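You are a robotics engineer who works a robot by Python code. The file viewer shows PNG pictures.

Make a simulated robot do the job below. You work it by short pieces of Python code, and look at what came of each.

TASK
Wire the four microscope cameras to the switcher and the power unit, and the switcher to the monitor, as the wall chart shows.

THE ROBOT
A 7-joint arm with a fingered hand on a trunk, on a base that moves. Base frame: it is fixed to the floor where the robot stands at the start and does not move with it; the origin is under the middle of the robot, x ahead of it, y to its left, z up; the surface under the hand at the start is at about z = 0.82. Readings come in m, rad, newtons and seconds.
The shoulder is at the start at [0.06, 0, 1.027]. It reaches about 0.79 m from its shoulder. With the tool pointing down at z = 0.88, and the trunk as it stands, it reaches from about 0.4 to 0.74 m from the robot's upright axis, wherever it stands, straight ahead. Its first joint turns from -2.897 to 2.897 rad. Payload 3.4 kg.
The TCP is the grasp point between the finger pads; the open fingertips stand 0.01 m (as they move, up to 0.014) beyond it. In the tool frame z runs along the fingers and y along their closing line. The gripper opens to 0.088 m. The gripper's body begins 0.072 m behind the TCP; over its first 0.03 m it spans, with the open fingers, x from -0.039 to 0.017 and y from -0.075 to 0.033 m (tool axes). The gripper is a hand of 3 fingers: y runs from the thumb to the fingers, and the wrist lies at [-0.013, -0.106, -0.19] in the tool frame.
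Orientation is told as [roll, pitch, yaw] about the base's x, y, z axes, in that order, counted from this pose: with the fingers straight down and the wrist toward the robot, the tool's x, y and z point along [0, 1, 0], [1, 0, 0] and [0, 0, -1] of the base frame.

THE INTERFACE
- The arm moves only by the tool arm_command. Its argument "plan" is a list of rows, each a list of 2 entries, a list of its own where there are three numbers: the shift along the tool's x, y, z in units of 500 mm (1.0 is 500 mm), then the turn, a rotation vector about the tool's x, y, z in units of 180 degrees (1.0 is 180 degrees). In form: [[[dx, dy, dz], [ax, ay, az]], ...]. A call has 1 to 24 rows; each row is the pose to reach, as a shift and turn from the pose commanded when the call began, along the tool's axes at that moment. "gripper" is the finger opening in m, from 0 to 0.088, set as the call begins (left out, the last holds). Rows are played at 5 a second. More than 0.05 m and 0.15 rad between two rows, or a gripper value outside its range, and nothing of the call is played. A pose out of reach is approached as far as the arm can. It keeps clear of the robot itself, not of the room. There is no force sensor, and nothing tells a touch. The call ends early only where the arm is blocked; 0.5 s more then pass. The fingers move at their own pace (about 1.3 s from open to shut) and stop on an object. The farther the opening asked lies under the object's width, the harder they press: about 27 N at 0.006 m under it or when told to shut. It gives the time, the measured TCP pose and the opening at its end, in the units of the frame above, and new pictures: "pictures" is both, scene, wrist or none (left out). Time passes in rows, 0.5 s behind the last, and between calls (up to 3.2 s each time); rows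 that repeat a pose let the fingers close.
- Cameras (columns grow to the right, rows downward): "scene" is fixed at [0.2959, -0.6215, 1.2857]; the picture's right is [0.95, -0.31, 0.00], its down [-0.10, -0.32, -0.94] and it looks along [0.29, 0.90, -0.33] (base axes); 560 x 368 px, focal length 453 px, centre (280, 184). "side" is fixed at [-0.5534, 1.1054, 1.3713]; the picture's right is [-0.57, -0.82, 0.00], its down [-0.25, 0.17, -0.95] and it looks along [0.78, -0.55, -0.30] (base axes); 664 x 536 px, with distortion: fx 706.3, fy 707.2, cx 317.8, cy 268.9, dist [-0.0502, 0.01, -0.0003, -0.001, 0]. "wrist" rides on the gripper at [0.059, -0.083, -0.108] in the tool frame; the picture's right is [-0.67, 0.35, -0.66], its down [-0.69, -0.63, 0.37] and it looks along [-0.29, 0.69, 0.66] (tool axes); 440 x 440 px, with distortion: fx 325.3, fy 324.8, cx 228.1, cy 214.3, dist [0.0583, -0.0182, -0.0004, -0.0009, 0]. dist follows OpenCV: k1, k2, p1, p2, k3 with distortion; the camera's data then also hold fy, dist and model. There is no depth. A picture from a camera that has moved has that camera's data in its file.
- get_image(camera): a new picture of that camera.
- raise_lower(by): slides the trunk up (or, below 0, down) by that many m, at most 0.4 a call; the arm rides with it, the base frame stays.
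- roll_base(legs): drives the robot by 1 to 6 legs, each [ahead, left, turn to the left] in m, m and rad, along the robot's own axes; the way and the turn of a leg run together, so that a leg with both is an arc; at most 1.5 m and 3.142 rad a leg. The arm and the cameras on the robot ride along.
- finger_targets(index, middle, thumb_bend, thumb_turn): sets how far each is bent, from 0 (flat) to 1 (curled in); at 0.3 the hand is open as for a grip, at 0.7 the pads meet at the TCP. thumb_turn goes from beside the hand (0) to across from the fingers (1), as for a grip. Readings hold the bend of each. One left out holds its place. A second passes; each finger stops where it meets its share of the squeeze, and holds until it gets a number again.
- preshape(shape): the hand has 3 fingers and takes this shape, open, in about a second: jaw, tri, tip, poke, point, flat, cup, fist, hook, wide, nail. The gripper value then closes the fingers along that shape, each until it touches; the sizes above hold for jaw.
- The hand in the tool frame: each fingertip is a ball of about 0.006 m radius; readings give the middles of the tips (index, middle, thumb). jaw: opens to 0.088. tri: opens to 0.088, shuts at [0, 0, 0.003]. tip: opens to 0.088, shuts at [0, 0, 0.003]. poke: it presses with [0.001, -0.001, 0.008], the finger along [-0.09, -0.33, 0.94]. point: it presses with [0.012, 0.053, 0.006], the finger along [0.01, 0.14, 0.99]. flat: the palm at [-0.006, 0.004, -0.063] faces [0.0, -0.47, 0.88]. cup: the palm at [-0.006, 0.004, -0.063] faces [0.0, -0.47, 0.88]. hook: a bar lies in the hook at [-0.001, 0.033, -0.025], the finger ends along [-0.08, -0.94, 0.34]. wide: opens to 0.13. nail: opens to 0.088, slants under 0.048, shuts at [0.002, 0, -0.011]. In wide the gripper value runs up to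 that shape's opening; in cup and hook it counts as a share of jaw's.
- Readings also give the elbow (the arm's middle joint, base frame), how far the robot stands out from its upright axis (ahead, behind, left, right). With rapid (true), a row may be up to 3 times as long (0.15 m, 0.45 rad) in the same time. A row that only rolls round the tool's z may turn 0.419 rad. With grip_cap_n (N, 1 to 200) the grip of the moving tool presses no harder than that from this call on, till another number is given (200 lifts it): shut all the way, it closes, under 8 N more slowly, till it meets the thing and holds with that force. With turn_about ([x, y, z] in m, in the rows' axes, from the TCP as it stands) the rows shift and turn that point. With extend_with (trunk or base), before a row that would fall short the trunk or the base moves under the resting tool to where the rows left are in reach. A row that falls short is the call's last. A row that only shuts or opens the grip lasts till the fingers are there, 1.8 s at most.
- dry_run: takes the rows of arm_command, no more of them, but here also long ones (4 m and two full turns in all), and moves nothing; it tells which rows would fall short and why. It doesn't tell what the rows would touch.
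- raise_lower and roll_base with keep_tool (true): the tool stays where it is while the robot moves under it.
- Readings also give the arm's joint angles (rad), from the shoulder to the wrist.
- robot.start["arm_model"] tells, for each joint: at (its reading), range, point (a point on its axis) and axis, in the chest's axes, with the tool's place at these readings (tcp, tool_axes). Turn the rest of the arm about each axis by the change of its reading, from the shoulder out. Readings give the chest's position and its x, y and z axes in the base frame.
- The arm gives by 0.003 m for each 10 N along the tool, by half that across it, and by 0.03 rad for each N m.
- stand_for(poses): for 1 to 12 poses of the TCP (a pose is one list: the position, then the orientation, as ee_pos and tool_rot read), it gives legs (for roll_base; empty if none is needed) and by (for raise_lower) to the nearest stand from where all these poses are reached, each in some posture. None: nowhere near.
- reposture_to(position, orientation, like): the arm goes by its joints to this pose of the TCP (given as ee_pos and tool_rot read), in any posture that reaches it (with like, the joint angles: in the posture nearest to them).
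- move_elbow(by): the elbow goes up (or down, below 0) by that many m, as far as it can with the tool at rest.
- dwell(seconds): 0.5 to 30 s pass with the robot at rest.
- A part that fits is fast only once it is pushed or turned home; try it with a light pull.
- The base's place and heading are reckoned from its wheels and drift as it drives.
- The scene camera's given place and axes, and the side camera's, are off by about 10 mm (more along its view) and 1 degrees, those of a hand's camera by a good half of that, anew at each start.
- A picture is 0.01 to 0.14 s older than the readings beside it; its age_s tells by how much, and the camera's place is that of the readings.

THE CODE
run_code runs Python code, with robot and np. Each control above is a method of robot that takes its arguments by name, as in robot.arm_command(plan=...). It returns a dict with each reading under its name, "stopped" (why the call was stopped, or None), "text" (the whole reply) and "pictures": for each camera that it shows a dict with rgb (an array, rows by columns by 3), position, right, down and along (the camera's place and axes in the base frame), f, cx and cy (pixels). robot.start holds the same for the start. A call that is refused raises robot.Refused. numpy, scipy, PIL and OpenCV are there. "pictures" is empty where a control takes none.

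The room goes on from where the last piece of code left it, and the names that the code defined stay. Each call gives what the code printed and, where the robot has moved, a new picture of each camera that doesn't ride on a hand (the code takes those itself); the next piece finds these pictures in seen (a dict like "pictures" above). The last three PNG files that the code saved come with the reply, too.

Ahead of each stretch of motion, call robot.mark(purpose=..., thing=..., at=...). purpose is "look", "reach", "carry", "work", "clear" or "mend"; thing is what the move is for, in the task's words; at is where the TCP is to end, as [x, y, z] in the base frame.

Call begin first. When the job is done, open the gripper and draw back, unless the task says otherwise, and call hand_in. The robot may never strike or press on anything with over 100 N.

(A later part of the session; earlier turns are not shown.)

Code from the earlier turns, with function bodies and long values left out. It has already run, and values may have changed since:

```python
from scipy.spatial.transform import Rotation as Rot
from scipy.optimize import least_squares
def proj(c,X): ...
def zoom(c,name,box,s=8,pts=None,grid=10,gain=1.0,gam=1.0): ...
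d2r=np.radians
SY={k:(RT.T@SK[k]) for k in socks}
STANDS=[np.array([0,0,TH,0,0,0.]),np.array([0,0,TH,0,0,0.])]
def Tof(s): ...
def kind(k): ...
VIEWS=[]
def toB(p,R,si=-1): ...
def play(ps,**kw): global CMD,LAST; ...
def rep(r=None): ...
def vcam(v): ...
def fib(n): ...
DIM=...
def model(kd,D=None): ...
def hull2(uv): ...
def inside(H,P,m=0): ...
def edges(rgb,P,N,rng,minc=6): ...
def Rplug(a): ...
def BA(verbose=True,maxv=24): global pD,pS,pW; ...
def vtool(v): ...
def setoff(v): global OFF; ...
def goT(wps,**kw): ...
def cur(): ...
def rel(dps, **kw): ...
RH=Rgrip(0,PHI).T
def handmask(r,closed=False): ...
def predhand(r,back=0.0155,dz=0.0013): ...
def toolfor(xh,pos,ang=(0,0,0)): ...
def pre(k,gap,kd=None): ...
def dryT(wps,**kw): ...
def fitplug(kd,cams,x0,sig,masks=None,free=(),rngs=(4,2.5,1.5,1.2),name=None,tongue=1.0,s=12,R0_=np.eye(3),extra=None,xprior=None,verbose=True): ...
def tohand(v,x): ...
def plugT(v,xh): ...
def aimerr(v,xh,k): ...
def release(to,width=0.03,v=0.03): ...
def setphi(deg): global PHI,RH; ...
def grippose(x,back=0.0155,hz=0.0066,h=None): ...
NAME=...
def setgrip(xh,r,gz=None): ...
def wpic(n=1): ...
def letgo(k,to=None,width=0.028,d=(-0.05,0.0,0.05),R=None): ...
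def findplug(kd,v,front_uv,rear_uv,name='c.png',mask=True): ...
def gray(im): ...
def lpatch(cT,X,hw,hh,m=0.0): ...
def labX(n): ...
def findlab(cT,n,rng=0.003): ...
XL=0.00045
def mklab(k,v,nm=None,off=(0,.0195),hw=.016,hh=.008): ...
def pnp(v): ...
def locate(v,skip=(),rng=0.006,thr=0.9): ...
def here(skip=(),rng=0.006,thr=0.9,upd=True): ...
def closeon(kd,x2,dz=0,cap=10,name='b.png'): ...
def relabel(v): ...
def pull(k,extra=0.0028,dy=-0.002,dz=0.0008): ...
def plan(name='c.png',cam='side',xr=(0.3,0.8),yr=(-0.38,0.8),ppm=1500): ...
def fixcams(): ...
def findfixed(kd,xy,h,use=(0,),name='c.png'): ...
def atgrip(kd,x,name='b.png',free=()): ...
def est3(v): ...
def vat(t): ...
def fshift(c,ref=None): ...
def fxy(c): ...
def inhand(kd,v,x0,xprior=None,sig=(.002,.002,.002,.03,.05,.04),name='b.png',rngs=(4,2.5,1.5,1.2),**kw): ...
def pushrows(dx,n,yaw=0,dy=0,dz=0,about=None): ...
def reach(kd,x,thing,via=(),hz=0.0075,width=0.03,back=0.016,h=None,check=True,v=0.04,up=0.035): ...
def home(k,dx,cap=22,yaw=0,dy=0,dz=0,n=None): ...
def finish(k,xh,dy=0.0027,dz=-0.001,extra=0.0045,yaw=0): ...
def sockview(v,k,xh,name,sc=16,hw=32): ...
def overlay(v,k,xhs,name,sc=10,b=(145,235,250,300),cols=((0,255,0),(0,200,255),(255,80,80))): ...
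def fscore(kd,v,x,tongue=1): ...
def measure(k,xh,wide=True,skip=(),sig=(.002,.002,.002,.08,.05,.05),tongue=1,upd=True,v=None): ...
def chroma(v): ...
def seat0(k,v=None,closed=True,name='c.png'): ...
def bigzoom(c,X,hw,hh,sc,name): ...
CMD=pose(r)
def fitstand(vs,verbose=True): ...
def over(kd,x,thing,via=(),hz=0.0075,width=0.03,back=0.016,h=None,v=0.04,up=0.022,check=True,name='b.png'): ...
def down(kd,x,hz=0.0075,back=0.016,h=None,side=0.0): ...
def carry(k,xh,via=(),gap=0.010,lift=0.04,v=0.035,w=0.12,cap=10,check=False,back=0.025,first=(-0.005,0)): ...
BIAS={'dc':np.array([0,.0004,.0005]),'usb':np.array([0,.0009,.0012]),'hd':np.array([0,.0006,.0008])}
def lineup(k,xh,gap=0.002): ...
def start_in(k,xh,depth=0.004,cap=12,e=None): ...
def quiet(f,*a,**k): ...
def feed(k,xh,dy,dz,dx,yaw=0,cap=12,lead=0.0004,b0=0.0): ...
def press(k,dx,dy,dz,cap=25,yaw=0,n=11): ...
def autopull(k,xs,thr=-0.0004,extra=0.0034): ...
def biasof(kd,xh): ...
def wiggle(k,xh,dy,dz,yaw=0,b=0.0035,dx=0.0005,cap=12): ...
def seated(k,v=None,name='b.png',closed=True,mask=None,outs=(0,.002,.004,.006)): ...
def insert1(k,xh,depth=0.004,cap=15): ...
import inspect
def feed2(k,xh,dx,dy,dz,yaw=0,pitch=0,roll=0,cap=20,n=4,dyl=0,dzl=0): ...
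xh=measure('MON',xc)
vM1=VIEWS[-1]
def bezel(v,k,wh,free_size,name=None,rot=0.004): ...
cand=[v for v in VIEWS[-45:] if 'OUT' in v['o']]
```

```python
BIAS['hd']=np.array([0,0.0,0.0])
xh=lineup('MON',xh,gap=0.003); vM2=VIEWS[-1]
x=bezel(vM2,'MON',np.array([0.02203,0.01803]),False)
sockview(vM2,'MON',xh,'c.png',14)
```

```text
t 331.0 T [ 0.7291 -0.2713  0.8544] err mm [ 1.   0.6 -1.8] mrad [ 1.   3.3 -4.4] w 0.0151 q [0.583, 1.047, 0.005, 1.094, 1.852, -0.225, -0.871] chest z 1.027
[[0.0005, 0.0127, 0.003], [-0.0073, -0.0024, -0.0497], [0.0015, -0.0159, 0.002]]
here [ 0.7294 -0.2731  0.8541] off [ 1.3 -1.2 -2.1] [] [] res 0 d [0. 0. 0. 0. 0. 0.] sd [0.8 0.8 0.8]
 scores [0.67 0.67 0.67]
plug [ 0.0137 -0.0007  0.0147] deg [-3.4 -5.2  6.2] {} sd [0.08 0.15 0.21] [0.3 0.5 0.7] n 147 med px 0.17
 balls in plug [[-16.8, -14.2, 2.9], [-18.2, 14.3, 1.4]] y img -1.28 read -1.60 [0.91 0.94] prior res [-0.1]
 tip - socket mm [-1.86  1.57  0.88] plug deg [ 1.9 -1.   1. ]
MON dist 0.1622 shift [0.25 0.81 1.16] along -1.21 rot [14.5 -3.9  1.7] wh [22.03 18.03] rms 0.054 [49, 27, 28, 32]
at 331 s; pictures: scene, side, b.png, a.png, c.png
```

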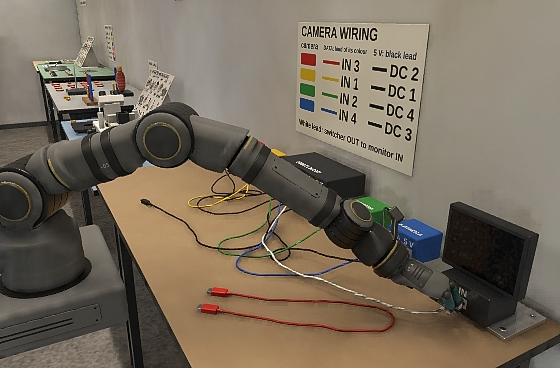

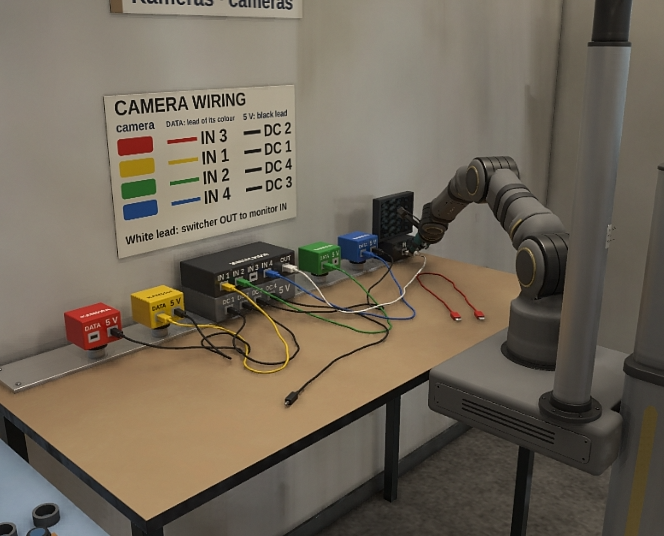

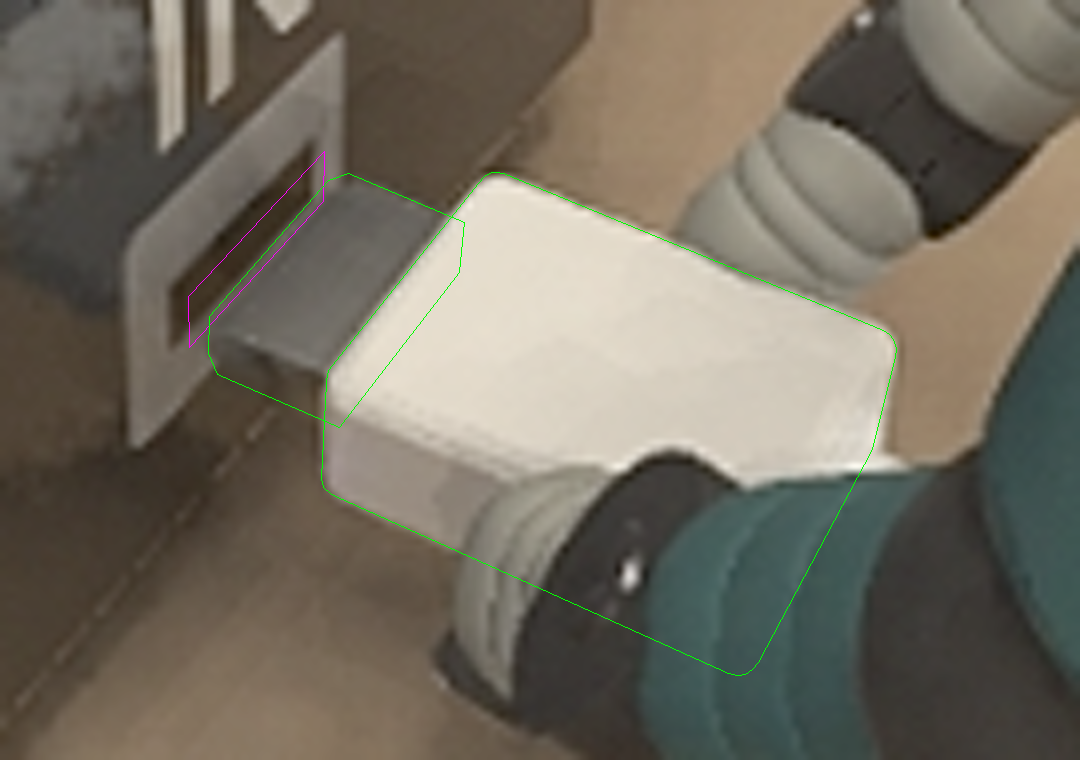

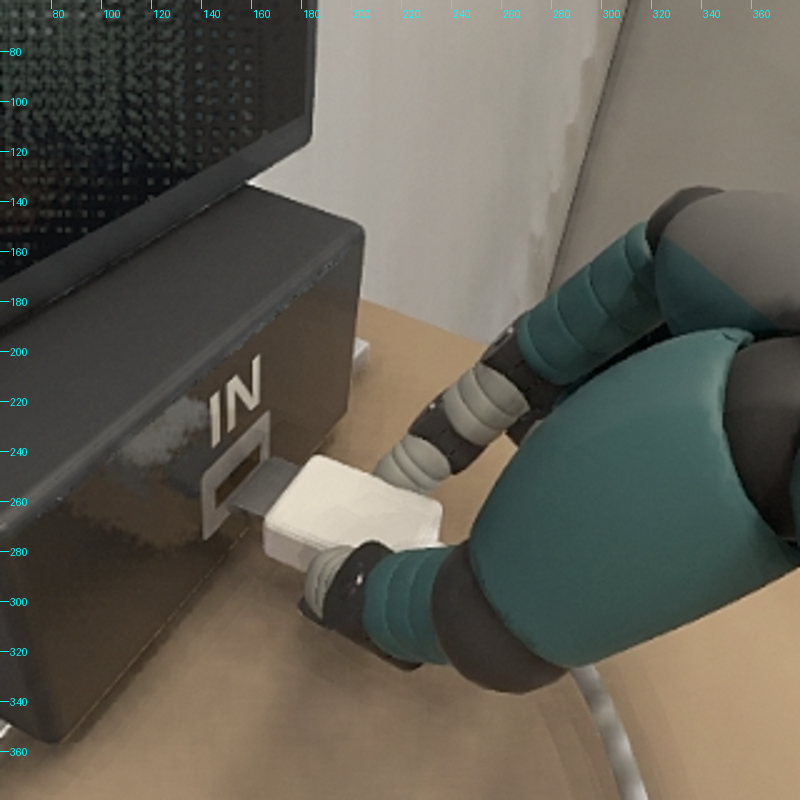

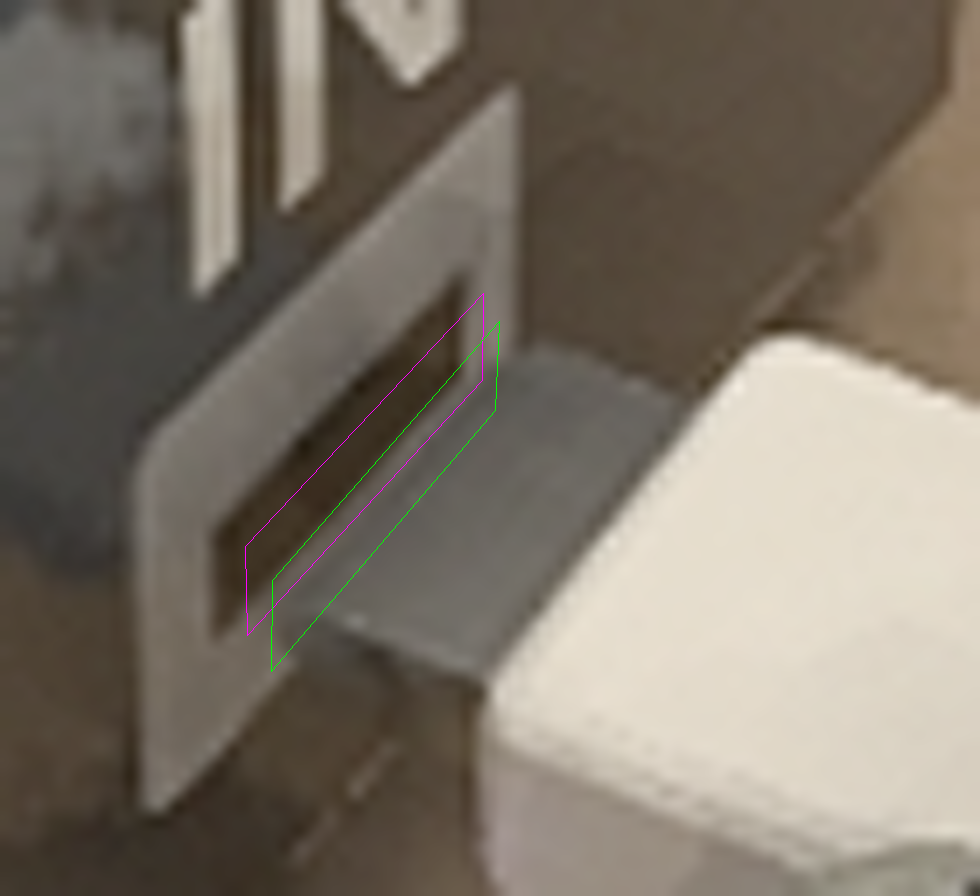

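```python
def bez2(v,k,D,free=False,xh=None,rot=0.003,pos=0.005,name=None,verbose=True):
    c=vcam(v);img=(c['rgb'].astype(float)/255)**2.2;img=img/ np.percentile(img,70)*60
    img=c['rgb'].astype(float)
    q0=np.array([[0,1,1],[0,-1,1],[0,-1,-1],[0,1,-1]])/2
    def corners(x):
        R=Rot.from_rotvec(x[3:6]).as_matrix()
        return [proj(c,SY[k]+x[:3]+(q0*[0,x[6+2*j],x[7+2*j]])@R.T) for j in(0,1)]
    x=np.r_[np.zeros(6),D];ray=SY[k]-c['position'];ray/=np.linalg.norm(ray)
    Ht=None
    if xh is not None:
        p,R=plugT(v,xh);Ht=hull2(proj(c,np.concatenate(model(kind(k)))@R.T+p))
    for rg in(3.5,2,1.5,1.2):
        S=[]
        for j,H in enumerate(corners(x)):
            for i in range(4):
                a,b=H[i],H[(i+1)%4];L=np.linalg.norm(b-a);t=np.arange(2.0,L-2.0,0.7)/L;P=a+t[:,None]*(b-a);n=np.array([(b-a)[1],-(b-a)[0]])/L
                if Ht is not None and len(P): P=P[~inside(Ht,P,rg+1.2)]
                if len(P)==0 or (j==1 and rg>2): continue
                E,ok,bb=edges(img,P,np.tile(n,(len(P),1)),rg)
                if ok.sum(): S.append((j,i,E[ok]))
        def res(x):
            Hs=corners(x);r=[x[3:6]/rot,x[:3]/pos,[x[:3]@ray/(1e-5 if free else 1)],(x[6:]-D)/(0.01 if free else 1e-6)]
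            for j,i,E in S:
                a,b=Hs[j][i],Hs[j][(i+1)%4];n=np.array([(b-a)[1],-(b-a)[0]])/np.linalg.norm(b-a);r.append((E-a)@n/0.3)
            return np.concatenate(r)
        s=least_squares(res,x,x_scale=[.001]*3+[.005]*3+[.001]*4,loss='soft_l1');x=s.x
    if verbose: print(k,'dist',round(np.linalg.norm(SY[k]-c['position']),4),'shift',(x[:3]*1e3).round(2),'along',round(x[:3]@ray*1e3,2),'rot',(x[3:6]*1e3).round(1),'D',(x[6:]*1e3).round(2),'rms',round(np.median(abs(s.fun[11:]))*.3,3),[len(a[2]) for a in S])
    return x
D0=np.array([.022,.018,.0147,.0052])
vs=[v for v in cand if abs(np.linalg.norm(SY['OUT']-vcam(v)['position'])-0.1658)<0.0002]
xo=bez2(vs[0],'OUT',D0,True)
for v in cand:
    if np.linalg.norm(SY['OUT']-vcam(v)['position'])<0.21 and v is not cand[-1]: bez2(v,'OUT',xo[6:],False)
print()
bez2(vM1,'MON',D0,True);bez2(vM1,'MON',xo[6:],False);xm=bez2(vM2,'MON',xo[6:],False,xh=xh)
```

```text
OUT dist 0.1658 shift [0.19 0.01 0.09] along -0.0 rot [ 1.  -3.3 -0.9] D [21.85 18.1  14.82  5.75] rms 0.233 [52, 29, 50, 30, 34, 5, 33, 6]
OUT dist 0.1623 shift [-0.07  0.64  0.32] along -0.68 rot [-0.1 -7.9 -1.3] D [21.85 18.1  14.82  5.75] rms 0.172 [34, 47, 34, 50, 22, 8, 22, 12]
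OUT dist 0.1595 shift [ 0.34 -0.14 -0.12] along 0.29 rot [-0.1  3.   0.3] D [21.85 18.1  14.82  5.75] rms 0.166 [32, 48, 33, 51, 20, 21, 12]
OUT dist 0.1584 shift [ 0.51 -0.42 -0.33] along 0.66 rot [-0.6  2.7  0.8] D [21.85 18.1  14.82  5.75] rms 0.136 [32, 47, 32, 51, 20, 20, 12]
OUT dist 0.1561 shift [-0.21  1.51  0.7 ] along -1.66 rot [ 0.1 -6.5  0.3] D [21.85 18.1  14.82  5.75] rms 0.216 [30, 48, 32, 51, 19, 11, 20, 13]
OUT dist 0.156 shift [0.14 0.48 0.09] along -0.4 rot [-1.4  0.1 -3.9] D [21.85 18.1  14.82  5.75] rms 0.162 [31, 48, 32, 51, 20, 5, 20, 13]
OUT dist 0.1999 shift [ 0.3   0.02 -0.2 ] along 0.21 rot [ 0.5 -0.3  1. ] D [21.85 18.1  14.82  5.75] rms 0.166 [31, 28, 30, 29, 19, 19, 6]
OUT dist 0.1983 shift [-0.39  1.65  1.28] along -2.11 rot [ 0.3 -1.1 -1.6] D [21.85 18.1  14.82  5.75] rms 0.193 [29, 29, 29, 30, 18, 6, 18, 6]
OUT dist 0.197 shift [-0.28  1.48  1.21] along -1.91 rot [-0.7 -1.5 -0.7] D [21.85 18.1  14.82  5.75] rms 0.198 [29, 29, 29, 30, 18, 5, 18, 6]
OUT dist 0.1962 shift [-0.18  1.64  1.23] along -2.04 rot [-0.4 -0.4 -0.4] D [21.85 18.1  14.82  5.75] rms 0.232 [27, 28, 28, 30, 17, 5, 17, 6]
OUT dist 0.1956 shift [-0.22  1.6   1.27] along -2.04 rot [-0.2 -1.2 -1.7] D [21.85 18.1  14.82  5.75] rms 0.21 [28, 29, 29, 30, 17, 4, 18, 6]
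OUT dist 0.1658 shift [0.18 0.03 0.12] along -0.03 rot [ 0.9 -3.4 -0.7] D [21.85 18.1  14.82  5.75] rms 0.232 [52, 29, 50, 30, 33, 5, 33, 6]

MON dist 0.167 shift [0.21 0.06 0.08] along -0.0 rot [ 0.3 -2.  -0.5] D [22.04 18.27 14.64  5.57] rms 0.234 [56, 29, 53, 29, 35, 4, 34, 5]
MON dist 0.167 shift [-0.44  0.74  1.21] along -1.47 rot [ 0.3 -2.  -0.5] D [21.85 18.1  14.82  5.75] rms 0.254 [56, 29, 53, 29, 36, 6, 35, 6]
MON dist 0.1622 shift [0.45 1.13 1.4 ] along -1.48 rot [ 9.6 -1.5 -2.6] D [21.85 18.1  14.82  5.75] rms 0.164 [51, 21, 16, 33, 32, 4, 3, 7]
at 331 s; pictures: none, as the robot has not moved
```

```python
from PIL import Image, ImageDraw
def mirror(v,k,xh,shift=np.zeros(3),b=(95,195,200,285),sc=8):
    c=dict(vcam(v));p,R=plugT(v,xh);c['position']=c['position']-shift;p=p-shift
    im=zoom(c,None,b,sc,gam=0.6);d=ImageDraw.Draw(im);D=DIM[kind(k)]
    M=lambda P:P*[-1,1,1]+[1.52,0,0]
    top=np.array([[-0.0006,1,1],[-0.0006,-1,1],[-D['L'],-1,1],[-D['L'],1,1]])*[1,D['W']/2-.0004,D['H']/2-.0004]
    fr=np.array([[0,1,1],[0,-1,1],[0,-1,-1],[0,1,-1]])*[1,D['W']/2-.0004,D['H']/2-.0004]
    for P,col in((top,(0,255,0)),(fr,(255,255,0))):
        uv=(proj(c,M(P@R.T+p))-b[:2]+.5)*sc;d.polygon([tuple(u) for u in uv],outline=col)
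    q=np.array([[0,1,1],[0,-1,1],[0,-1,-1],[0,1,-1]])*[0,.0074,.0028]
    uv=(proj(c,SY[k]+q)-b[:2]+.5)*sc;d.polygon([tuple(u) for u in uv],outline=(255,0,255))
    return im
xhO=np.r_[0.0127,0.0005,0.0155,d2r(-1.3),d2r(-6.4),d2r(4.3)]
a=mirror(cand[-1],'OUT',xhO);b=mirror(vM2,'MON',xh,np.array([0.61,0.66,0.65])*1e-3)
im=Image.new('RGB',(a.width*2,a.height));im.paste(a,(0,0));im.paste(b,(a.width,0));im.save('a.png')
```

```text
at 331 s; pictures: a.png
```

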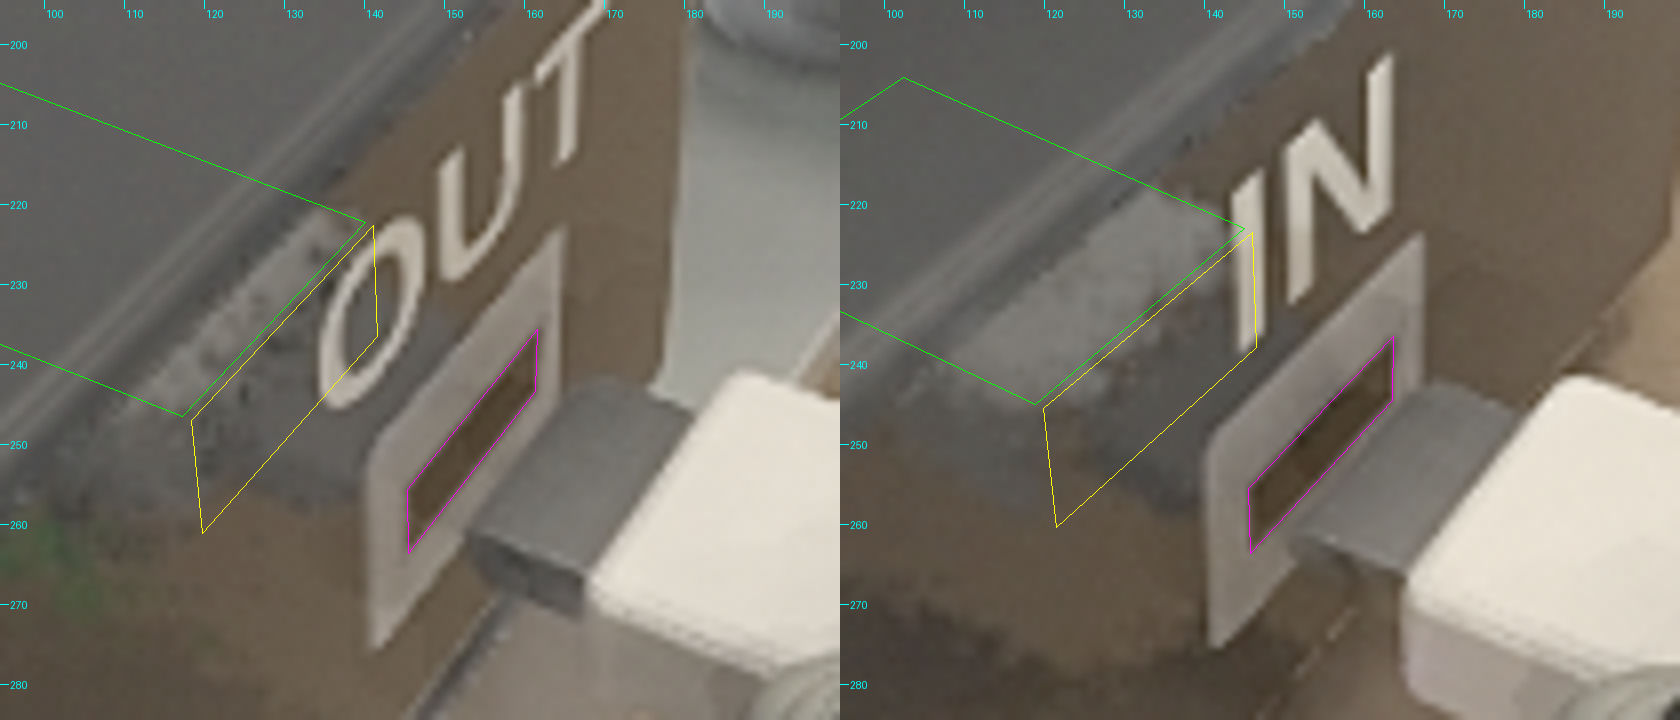

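```python
mklab('MON',vM1,hw=.0085,hh=.007)
OFF=(np.array([0.0003,-.0019,-.0028]),np.eye(3))
xh=feed2('MON',xh,0.0068,-0.00115,-0.0002,yaw=-2.2,pitch=0.5,roll=-0.7,cap=22,n=5,dyl=0.0005,dzl=-0.0002)
vM3=VIEWS[-1]
xm=bez2(vM3,'MON',xo[6:],False,xh=xh)
sockview(vM3,'MON',xh,'c.png',14)
```

```text
t 332.5 T [ 0.7329 -0.2731  0.8544] err mm [-2.1 -1.6 -1.7] mrad [ 1.7 -2.6 -3.4] w 0.014 q [0.574, 1.075, 0.024, 1.042, 1.876, -0.295, -0.887] chest z 1.027
[[0.0018, 0.0112, 0.0027], [-0.0073, -0.0024, -0.0497], [-0.001, -0.0151, 0.0021]]
here [ 0.7339 -0.2749  0.8542] off [ 0.3 -1.9 -2.8] [] ['LMON'] res 0.05 d [ 1.   0.6  0.1  0.5 -1.   0.1] sd [0.24 0.24 0.5 ]
 scores [0.13 0.75 0.75]
plug [ 0.0103 -0.0027  0.0151] deg [3.5 1.4 2.1] {} sd [0.17 0.24 0.32] [0.6 0.8 1.3] n 103 med px 0.18
 balls in plug [[-15.5, -12.9, 3.6], [-16.3, 13.4, 1.2]] y img -1.23 read -1.95 [0.92 0.96] prior res [-0.08]
 tip - socket mm [-0.05  1.21 -2.96] plug deg [ 6.   6.7 -3. ]
 give [-1.3 -1.6  1. ]
MON dist 0.1588 shift [0.29 0.23 0.01] along -0.04 rot [ 0.6  3.7 -0.3] D [21.85 18.1  14.82  5.75] rms 0.195 [51, 22, 10, 33, 33, 3, 5]
at 333 s; pictures: scene, side, b.png, a.png, c.png
```

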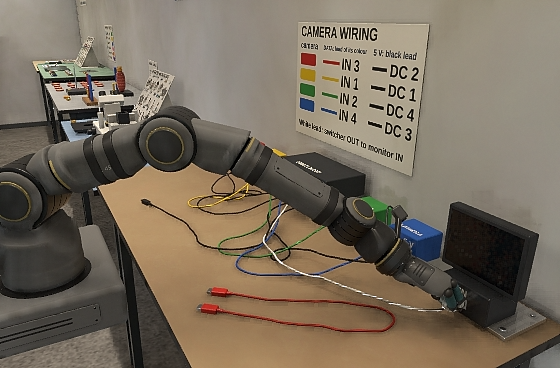

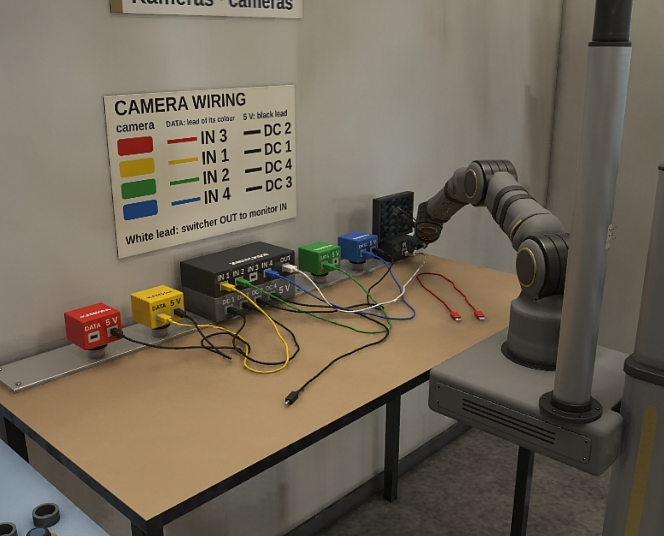

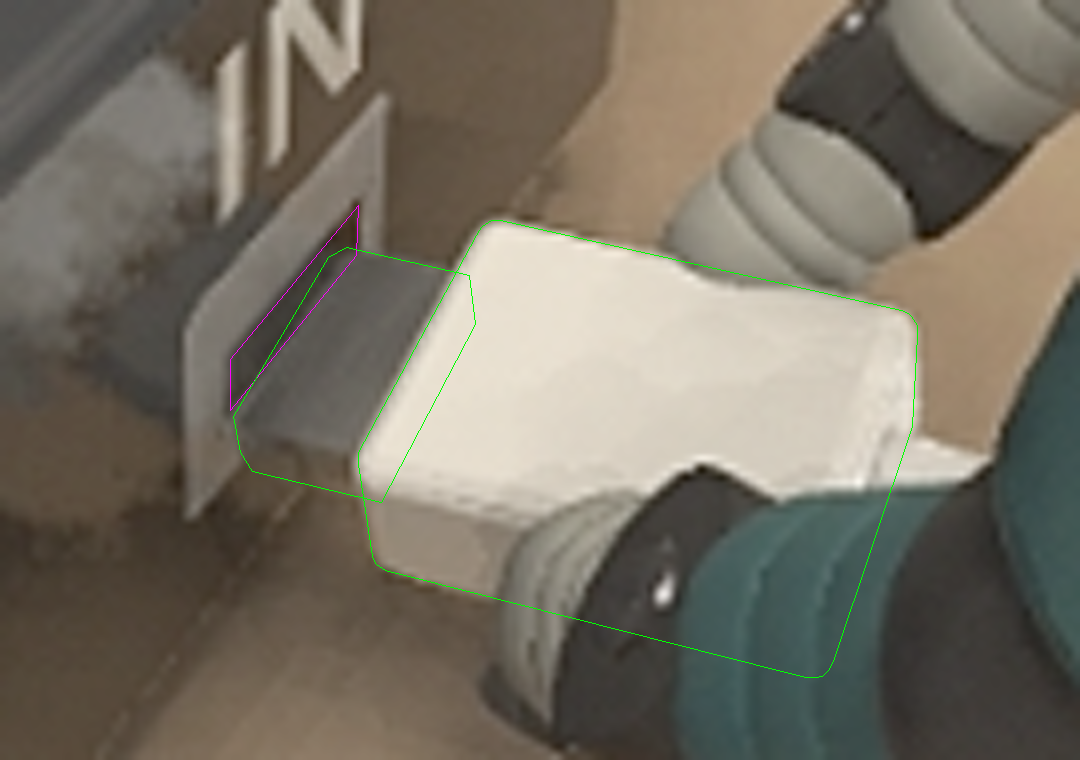

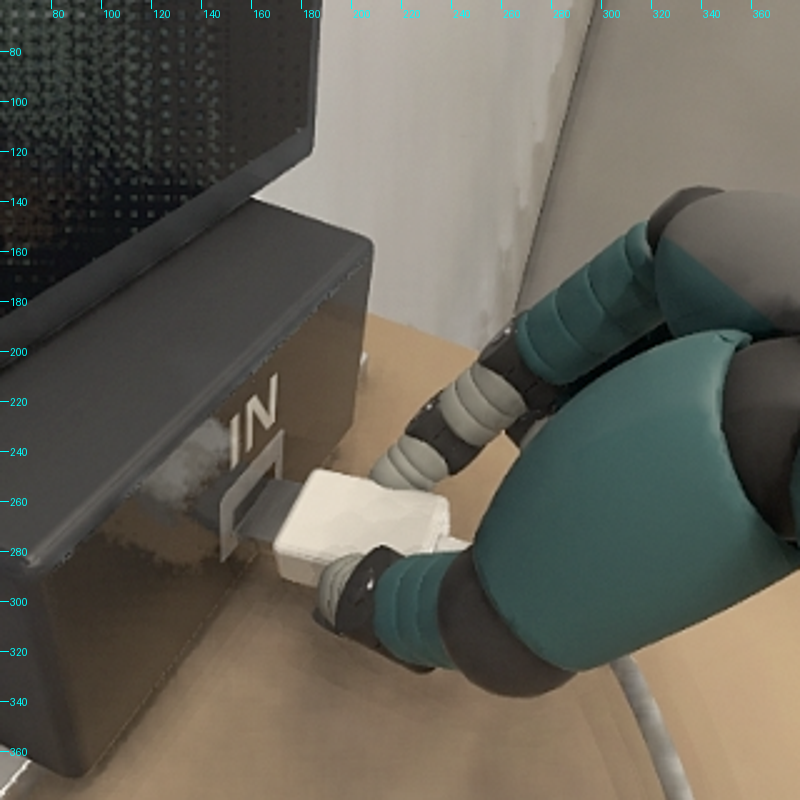

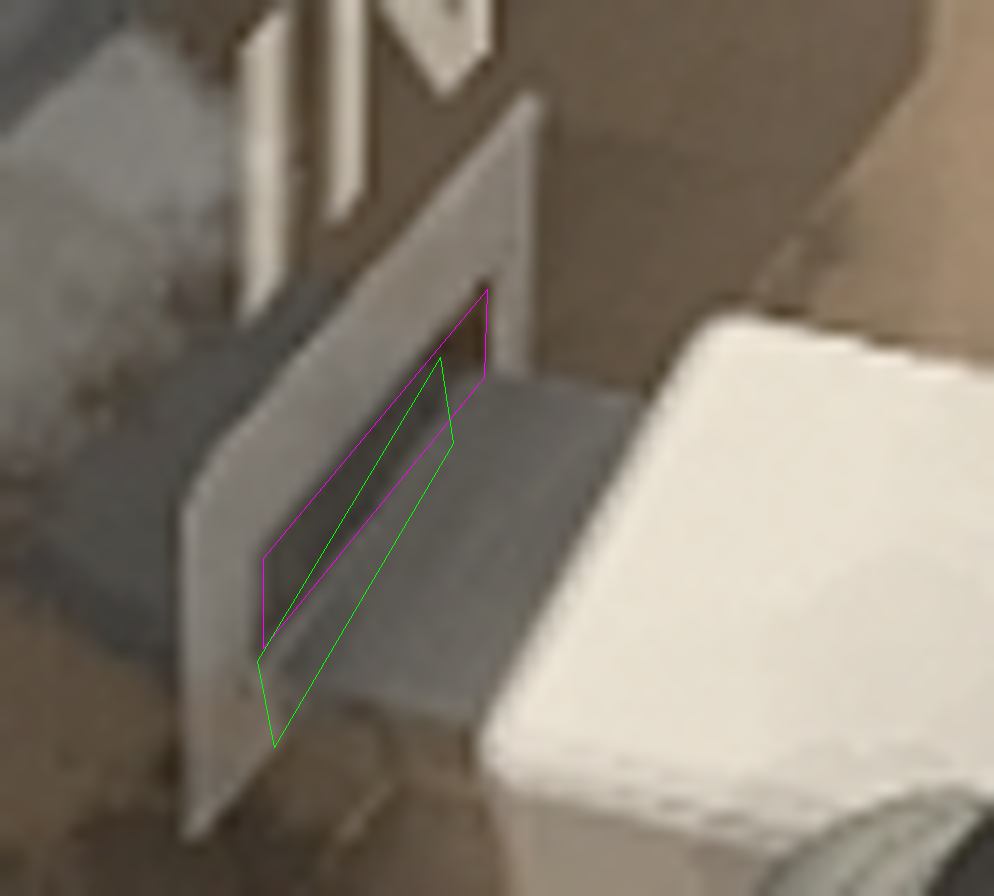

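```python
robot.mark(purpose='mend',thing='plug in: '+NAME['MON'],at=toB(*toolfor(xh,SY['MON']))[0].tolist())
xg=xh.copy();xg[3]=d2r(0.5);xg[4]=d2r(-0.5);xg[5]=d2r(3.5);xg[:3]=[0.0116,-0.0018,0.0150]
T1=toolfor(xg,pre('MON',0.003));c0=cur()
dryT([(c0[0]+[-0.004,0,0],c0[1]),T1],v=0.005,w=0.05)
r=goT([(c0[0]+[-0.005,0,0.0005],c0[1]),T1],v=0.006,w=0.05,grip_cap_n=22);print(r['fingertips'])
xh=measure('MON',xg,upd=False); vM4=VIEWS[-1]
xm=bez2(vM4,'MON',xo[6:],False,xh=xh)
sockview(vM4,'MON',xh,'c.png',14)
```

```text
4 every row is in reach
fingertips at the last pose, as now bent (base frame): [[0.769, -0.147, 0.854], [0.727, -0.139, 0.887], [0.763, -0.122, 0.852]]
t 334.1 T [ 0.7294 -0.2719  0.8553] err mm [ 0.4 -0.3 -1.2] mrad [ 1.1 -2.1  1. ] w 0.0133 q [0.492, 1.051, -0.124, 1.117, 1.789, -0.216, -0.586] chest z 1.027
[[0.001, 0.0121, 0.0041], [-0.0072, -0.0019, -0.049], [0.0025, -0.0155, 0.0016]]
here [ 0.7296 -0.2731  0.8542] off [ 0.3 -1.9 -2.8] [] ['LMON'] res 0.02 d [-0.4 -0.  -0.1 -0.   0.4 -0. ] sd [0.24 0.22 0.49]
 scores [0.29 0.75 0.75]
plug [ 0.0131 -0.0011  0.0154] deg [-2.  -1.3  3.8] {} sd [0.08 0.16 0.22] [0.4 0.4 0.8] n 155 med px 0.13
 balls in plug [[-16.1, -13.7, 1.5], [-17.5, 14.0, 2.6]] y img -1.45 read -1.70 [0.95 0.95] prior res [0.03]
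 tip - socket mm [-1.32 -0.56  1.43] plug deg [-2.4 -1.   0.2]
MON dist 0.1621 shift [0.07 0.39 0.3 ] along -0.41 rot [ 0.1  1.8 -3.5] D [21.85 18.1  14.82  5.75] rms 0.206 [51, 15, 19, 33, 33, 2, 7]
at 335 s; pictures: scene, side, b.png, a.png, c.png
```

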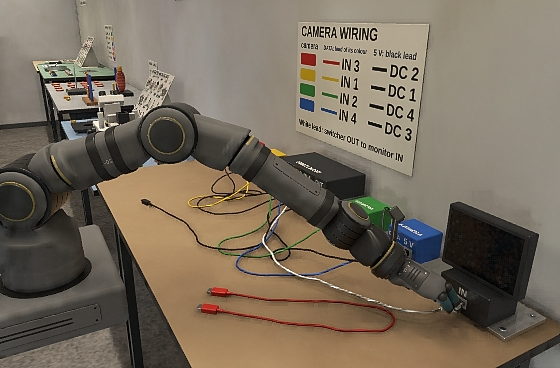

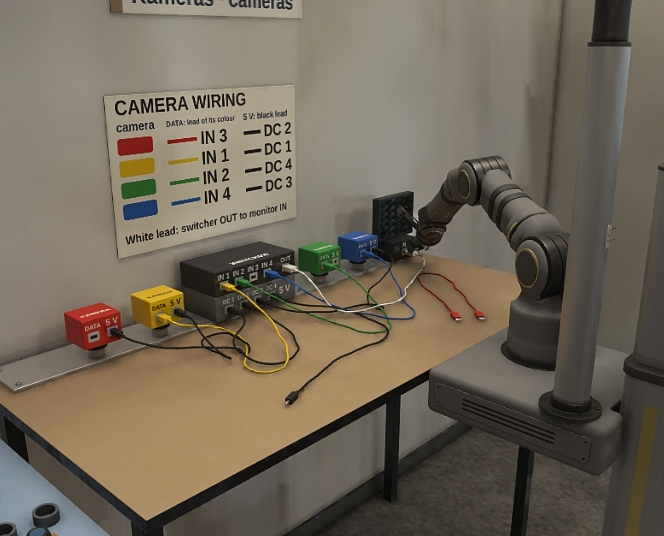

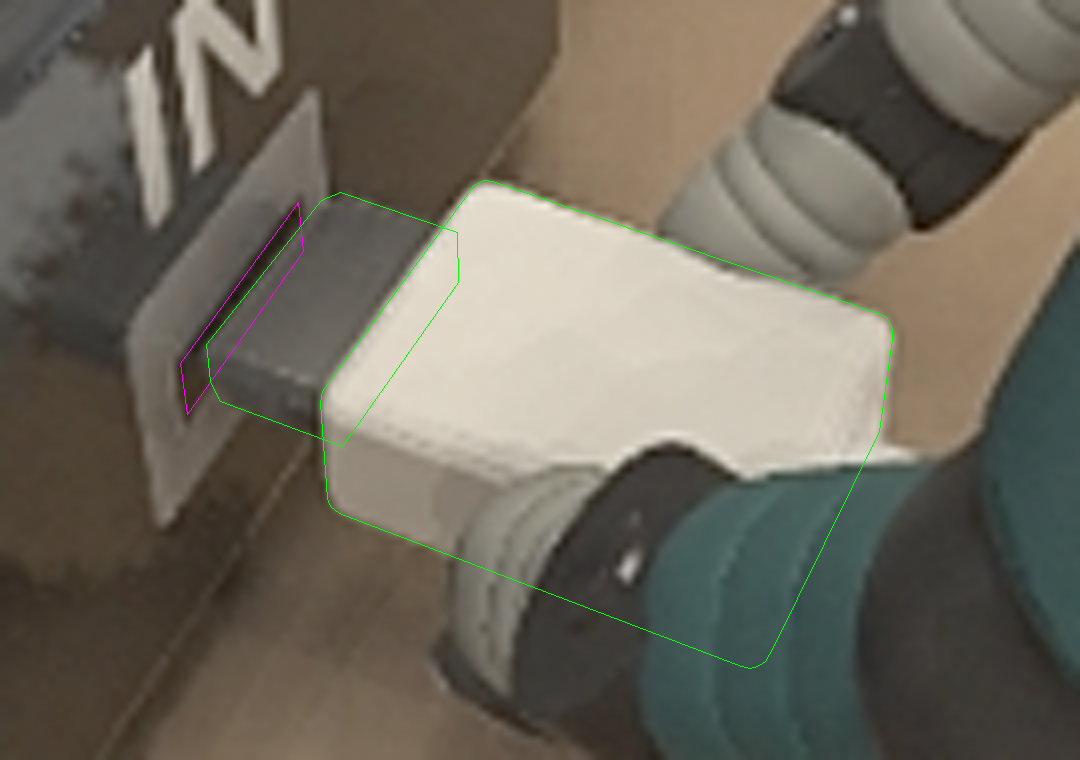

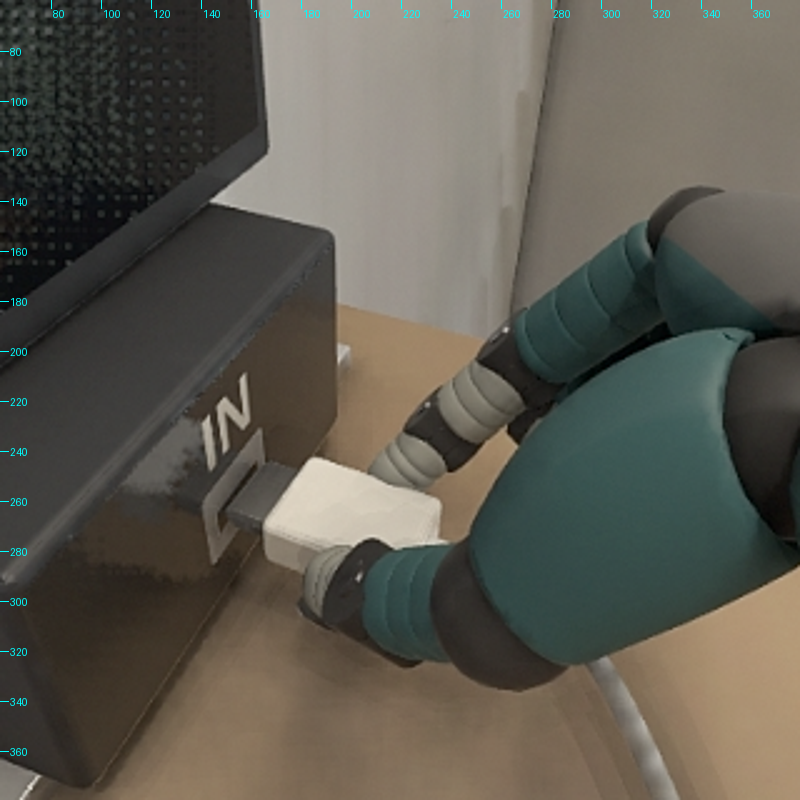

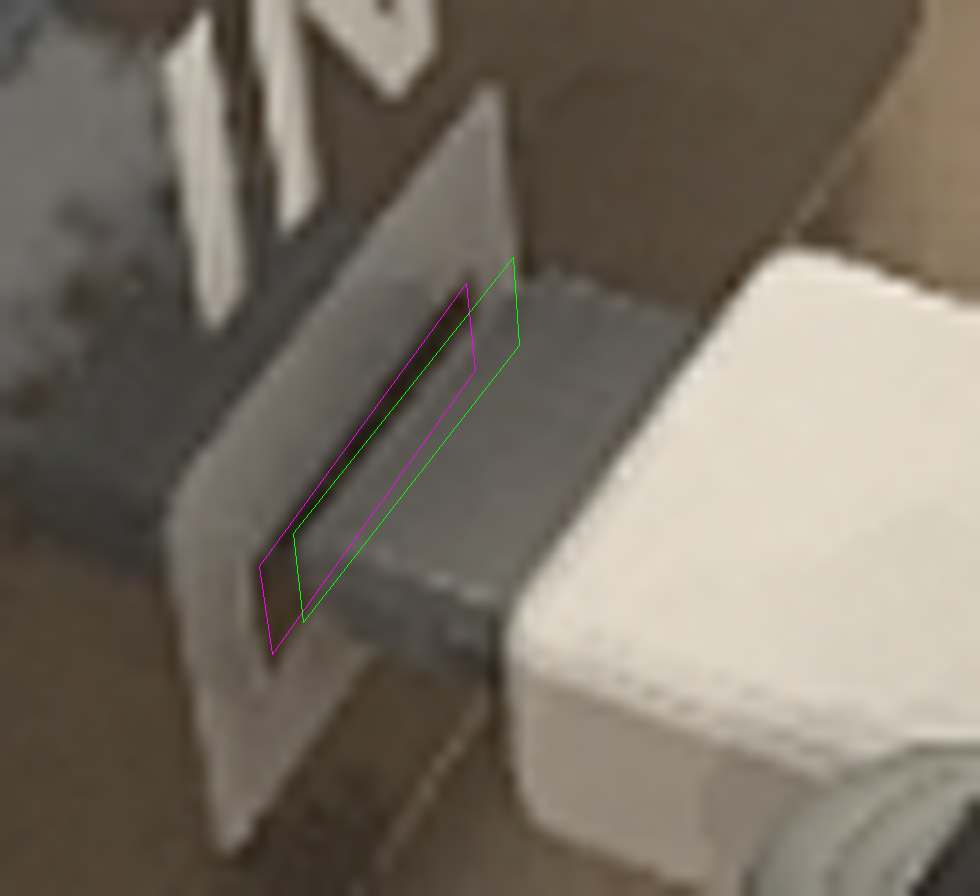

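```python
robot.mark(purpose='work',thing='plug in: '+NAME['MON'],at=toB(*toolfor(xh,SY['MON']))[0].tolist())
Rr=Tof(STANDS[-1])[0]
ps=[(CMD[0]+Rr@np.array(d)*1e-3,CMD[1]) for d in[(0.2,0.55,-1.0),(1.0,0.55,-1.0),(2.2,0.55,-1.0),(3.6,0.7,-1.1),(5.0,0.9,-1.2)]]
r=play(ps,grip_cap_n=24);rep();print(r['fingertips'])
xh=measure('MON',xh,skip=('MON',),tongue=0,upd=False,sig=(.002,.002,.002,.06,.04,.04));print(' give',((vtool(VIEWS[-1])[0]-cur()[0])*1e3).round(1))
sockview(VIEWS[-1],'MON',xh,'c.png',14)
```

```text
t 336.8 T [ 0.7316 -0.2705  0.854 ] err mm [-2.4  0.3 -1.3] mrad [ 1.1 -2.1 -1. ] w 0.0134 q [0.501, 1.066, -0.099, 1.091, 1.805, -0.234, -0.616] chest z 1.027
[[0.0007, 0.0123, 0.0028], [-0.0072, -0.0019, -0.049], [0.0011, -0.0149, 0.002]]
here [ 0.7332 -0.2728  0.8531] off [ 0.3 -1.9 -2.8] [] ['LMON'] res 0.02 d [ 0.4  0.3  0.1  0.2 -0.3  0.1] sd [0.23 0.22 0.49]
 scores [0.38 0.82 0.82]
plug [ 0.012  -0.0004  0.0148] deg [-3.4 -1.6  5.6] {} sd [0.17 0.23 0.3 ] [0.6 0.8 1. ] n 103 med px 0.16
 balls in plug [[-15.6, -13.4, 3.1], [-17.4, 13.7, 1.4]] y img -1.10 read -1.30 [0.9  0.93] prior res [0.02]
 tip - socket mm [ 0.98 -1.21  0.12] plug deg [-3.9 -1.5  2. ]
 give [-1.2 -0.1  0.5]
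at 337 s; pictures: scene, side, b.png, a.png, c.png
```

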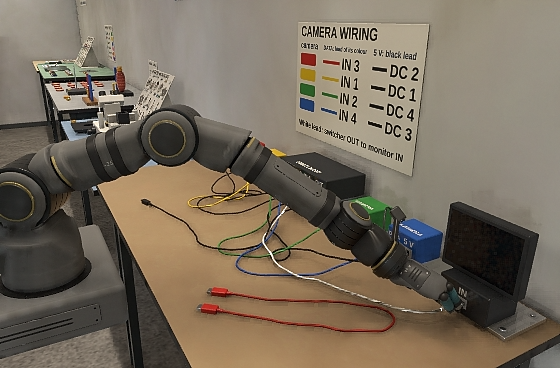

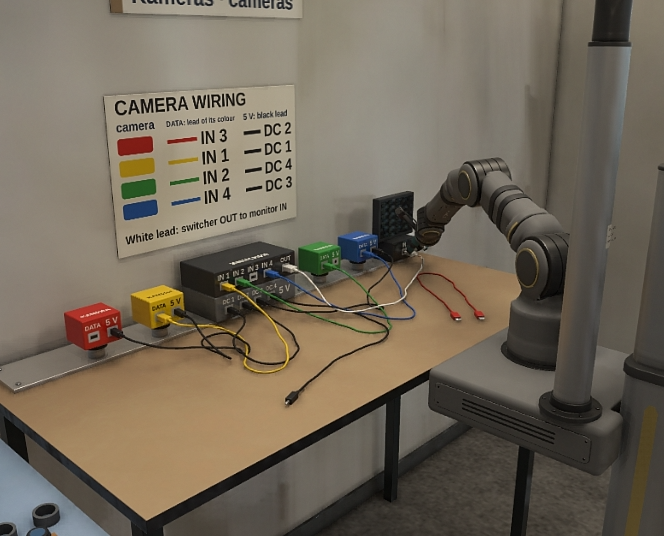

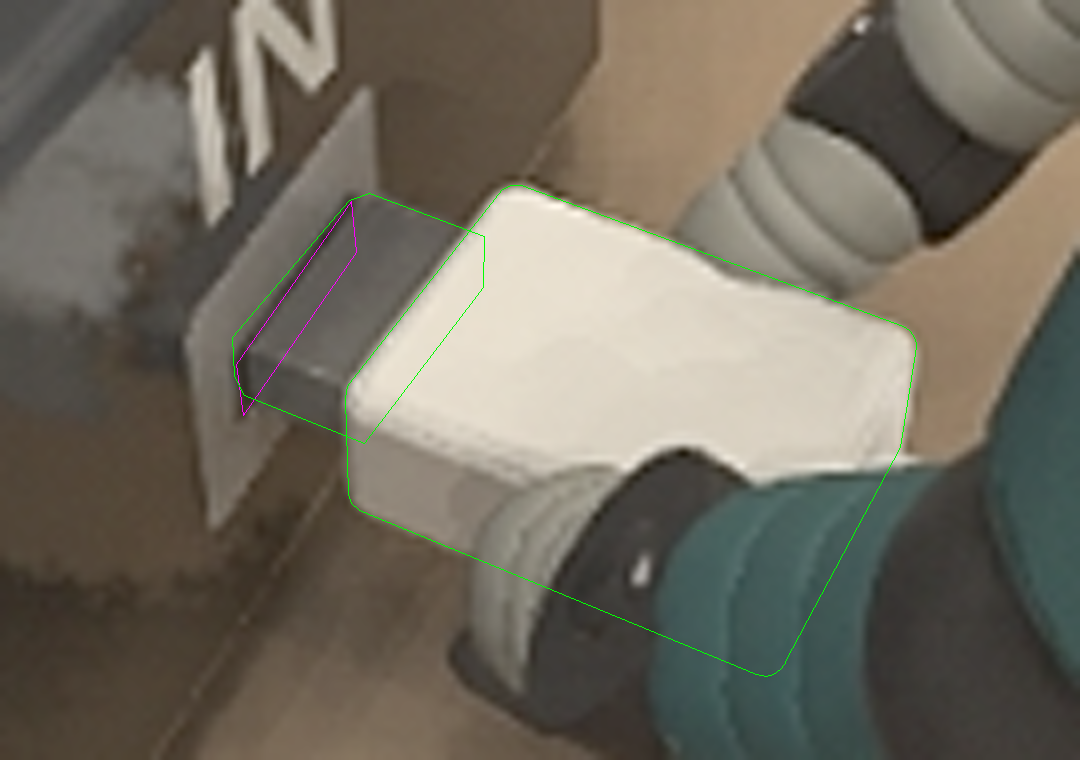

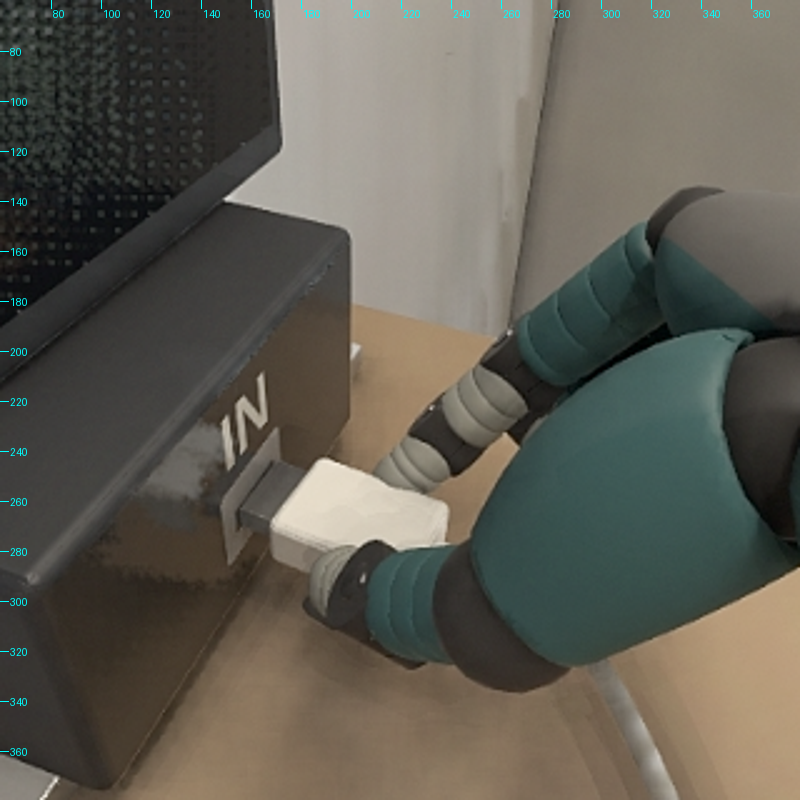

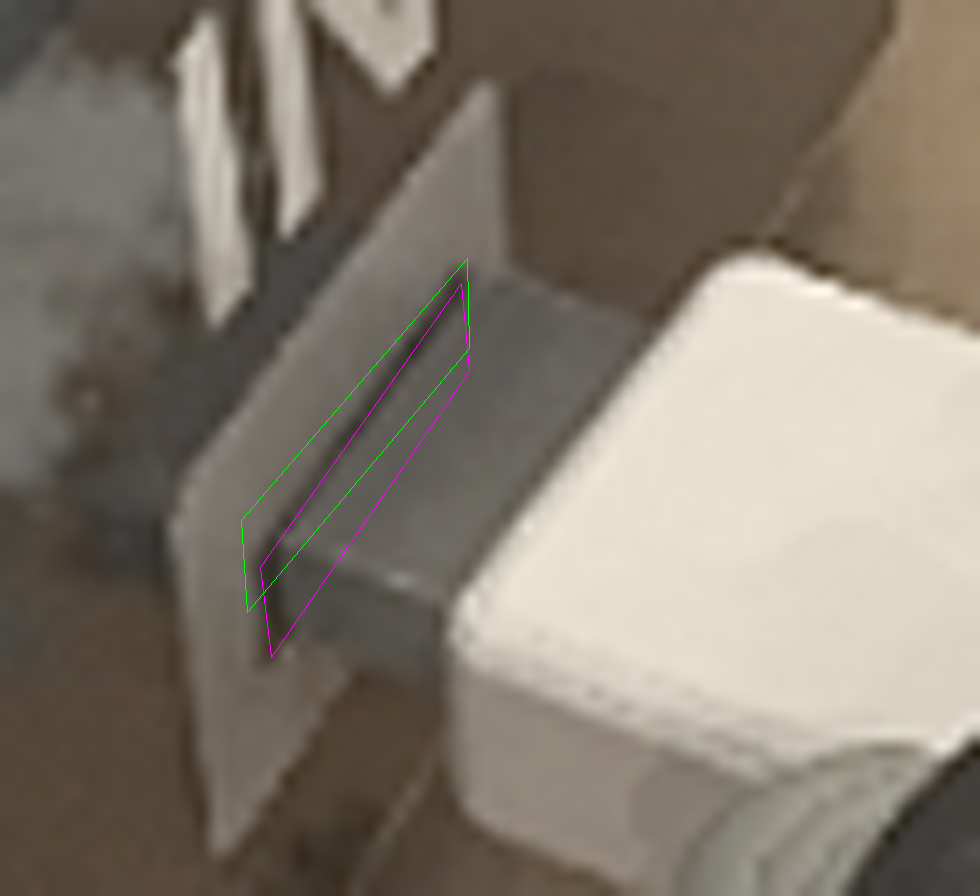

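```python
pv=CMD[0]+CMD[1]@(xh[:3]+RH@Rplug(xh[3:6])@[0.009,0,0]);Q=Rr@Rot.from_euler('ZYX',[2.0,0.5,-1.0],degrees=True).as_matrix()@Rr.T
ps=[(pv+Q@(CMD[0]-pv)+Rr@np.array(d)*1e-3,Q@CMD[1]) for d in[(-2.6,0.9,0.15),(-2.6,0.9,0.15),(-1.3,0.85,0.15),(0.1,0.9,0.1),(1.6,1.1,0.0)]]
r=play(ps,grip_cap_n=24);rep();print(r['fingertips'])
xh=measure('MON',xh,skip=('MON',),tongue=0,upd=False,sig=(.002,.002,.002,.06,.04,.04));print(' give',((vtool(VIEWS[-1])[0]-cur()[0])*1e3).round(1))
sockview(VIEWS[-1],'MON',xh,'c.png',14)
```

```text
t 338.5 T [ 0.7341 -0.2722  0.8538] err mm [-1.5 -1.6 -1.8] mrad [ 2.6 -0.7 -1.6] w 0.0133 q [0.506, 1.07, -0.103, 1.086, 1.785, -0.209, -0.634] chest z 1.027
[[0.0007, 0.0123, 0.0028], [-0.0072, -0.0019, -0.049], [0.0008, -0.0153, 0.0017]]
here [ 0.7347 -0.2732  0.853 ] off [ 0.3 -1.9 -2.8] [] ['LMON'] res 0.02 d [ 0.   0.4 -0.   0.3 -0.   0.1] sd [0.23 0.21 0.49]
 scores [0.78 0.78 0.78]
plug [ 0.0114 -0.0012  0.0146] deg [-1.3 -2.2  2.3] {} sd [0.17 0.24 0.32] [0.6 0.8 1.3] n 102 med px 0.21
 balls in plug [[-15.4, -13.7, 2.8], [-16.7, 13.9, 2.6]] y img -1.35 read -1.50 [0.9  0.97] prior res [-0.01]
 tip - socket mm [ 1.83  0.21 -0.45] plug deg [ 0.2 -1.4 -2.2]
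 give [-1.3 -0.8  0.3]
at 338 s; pictures: scene, side, b.png, a.png, c.png
```

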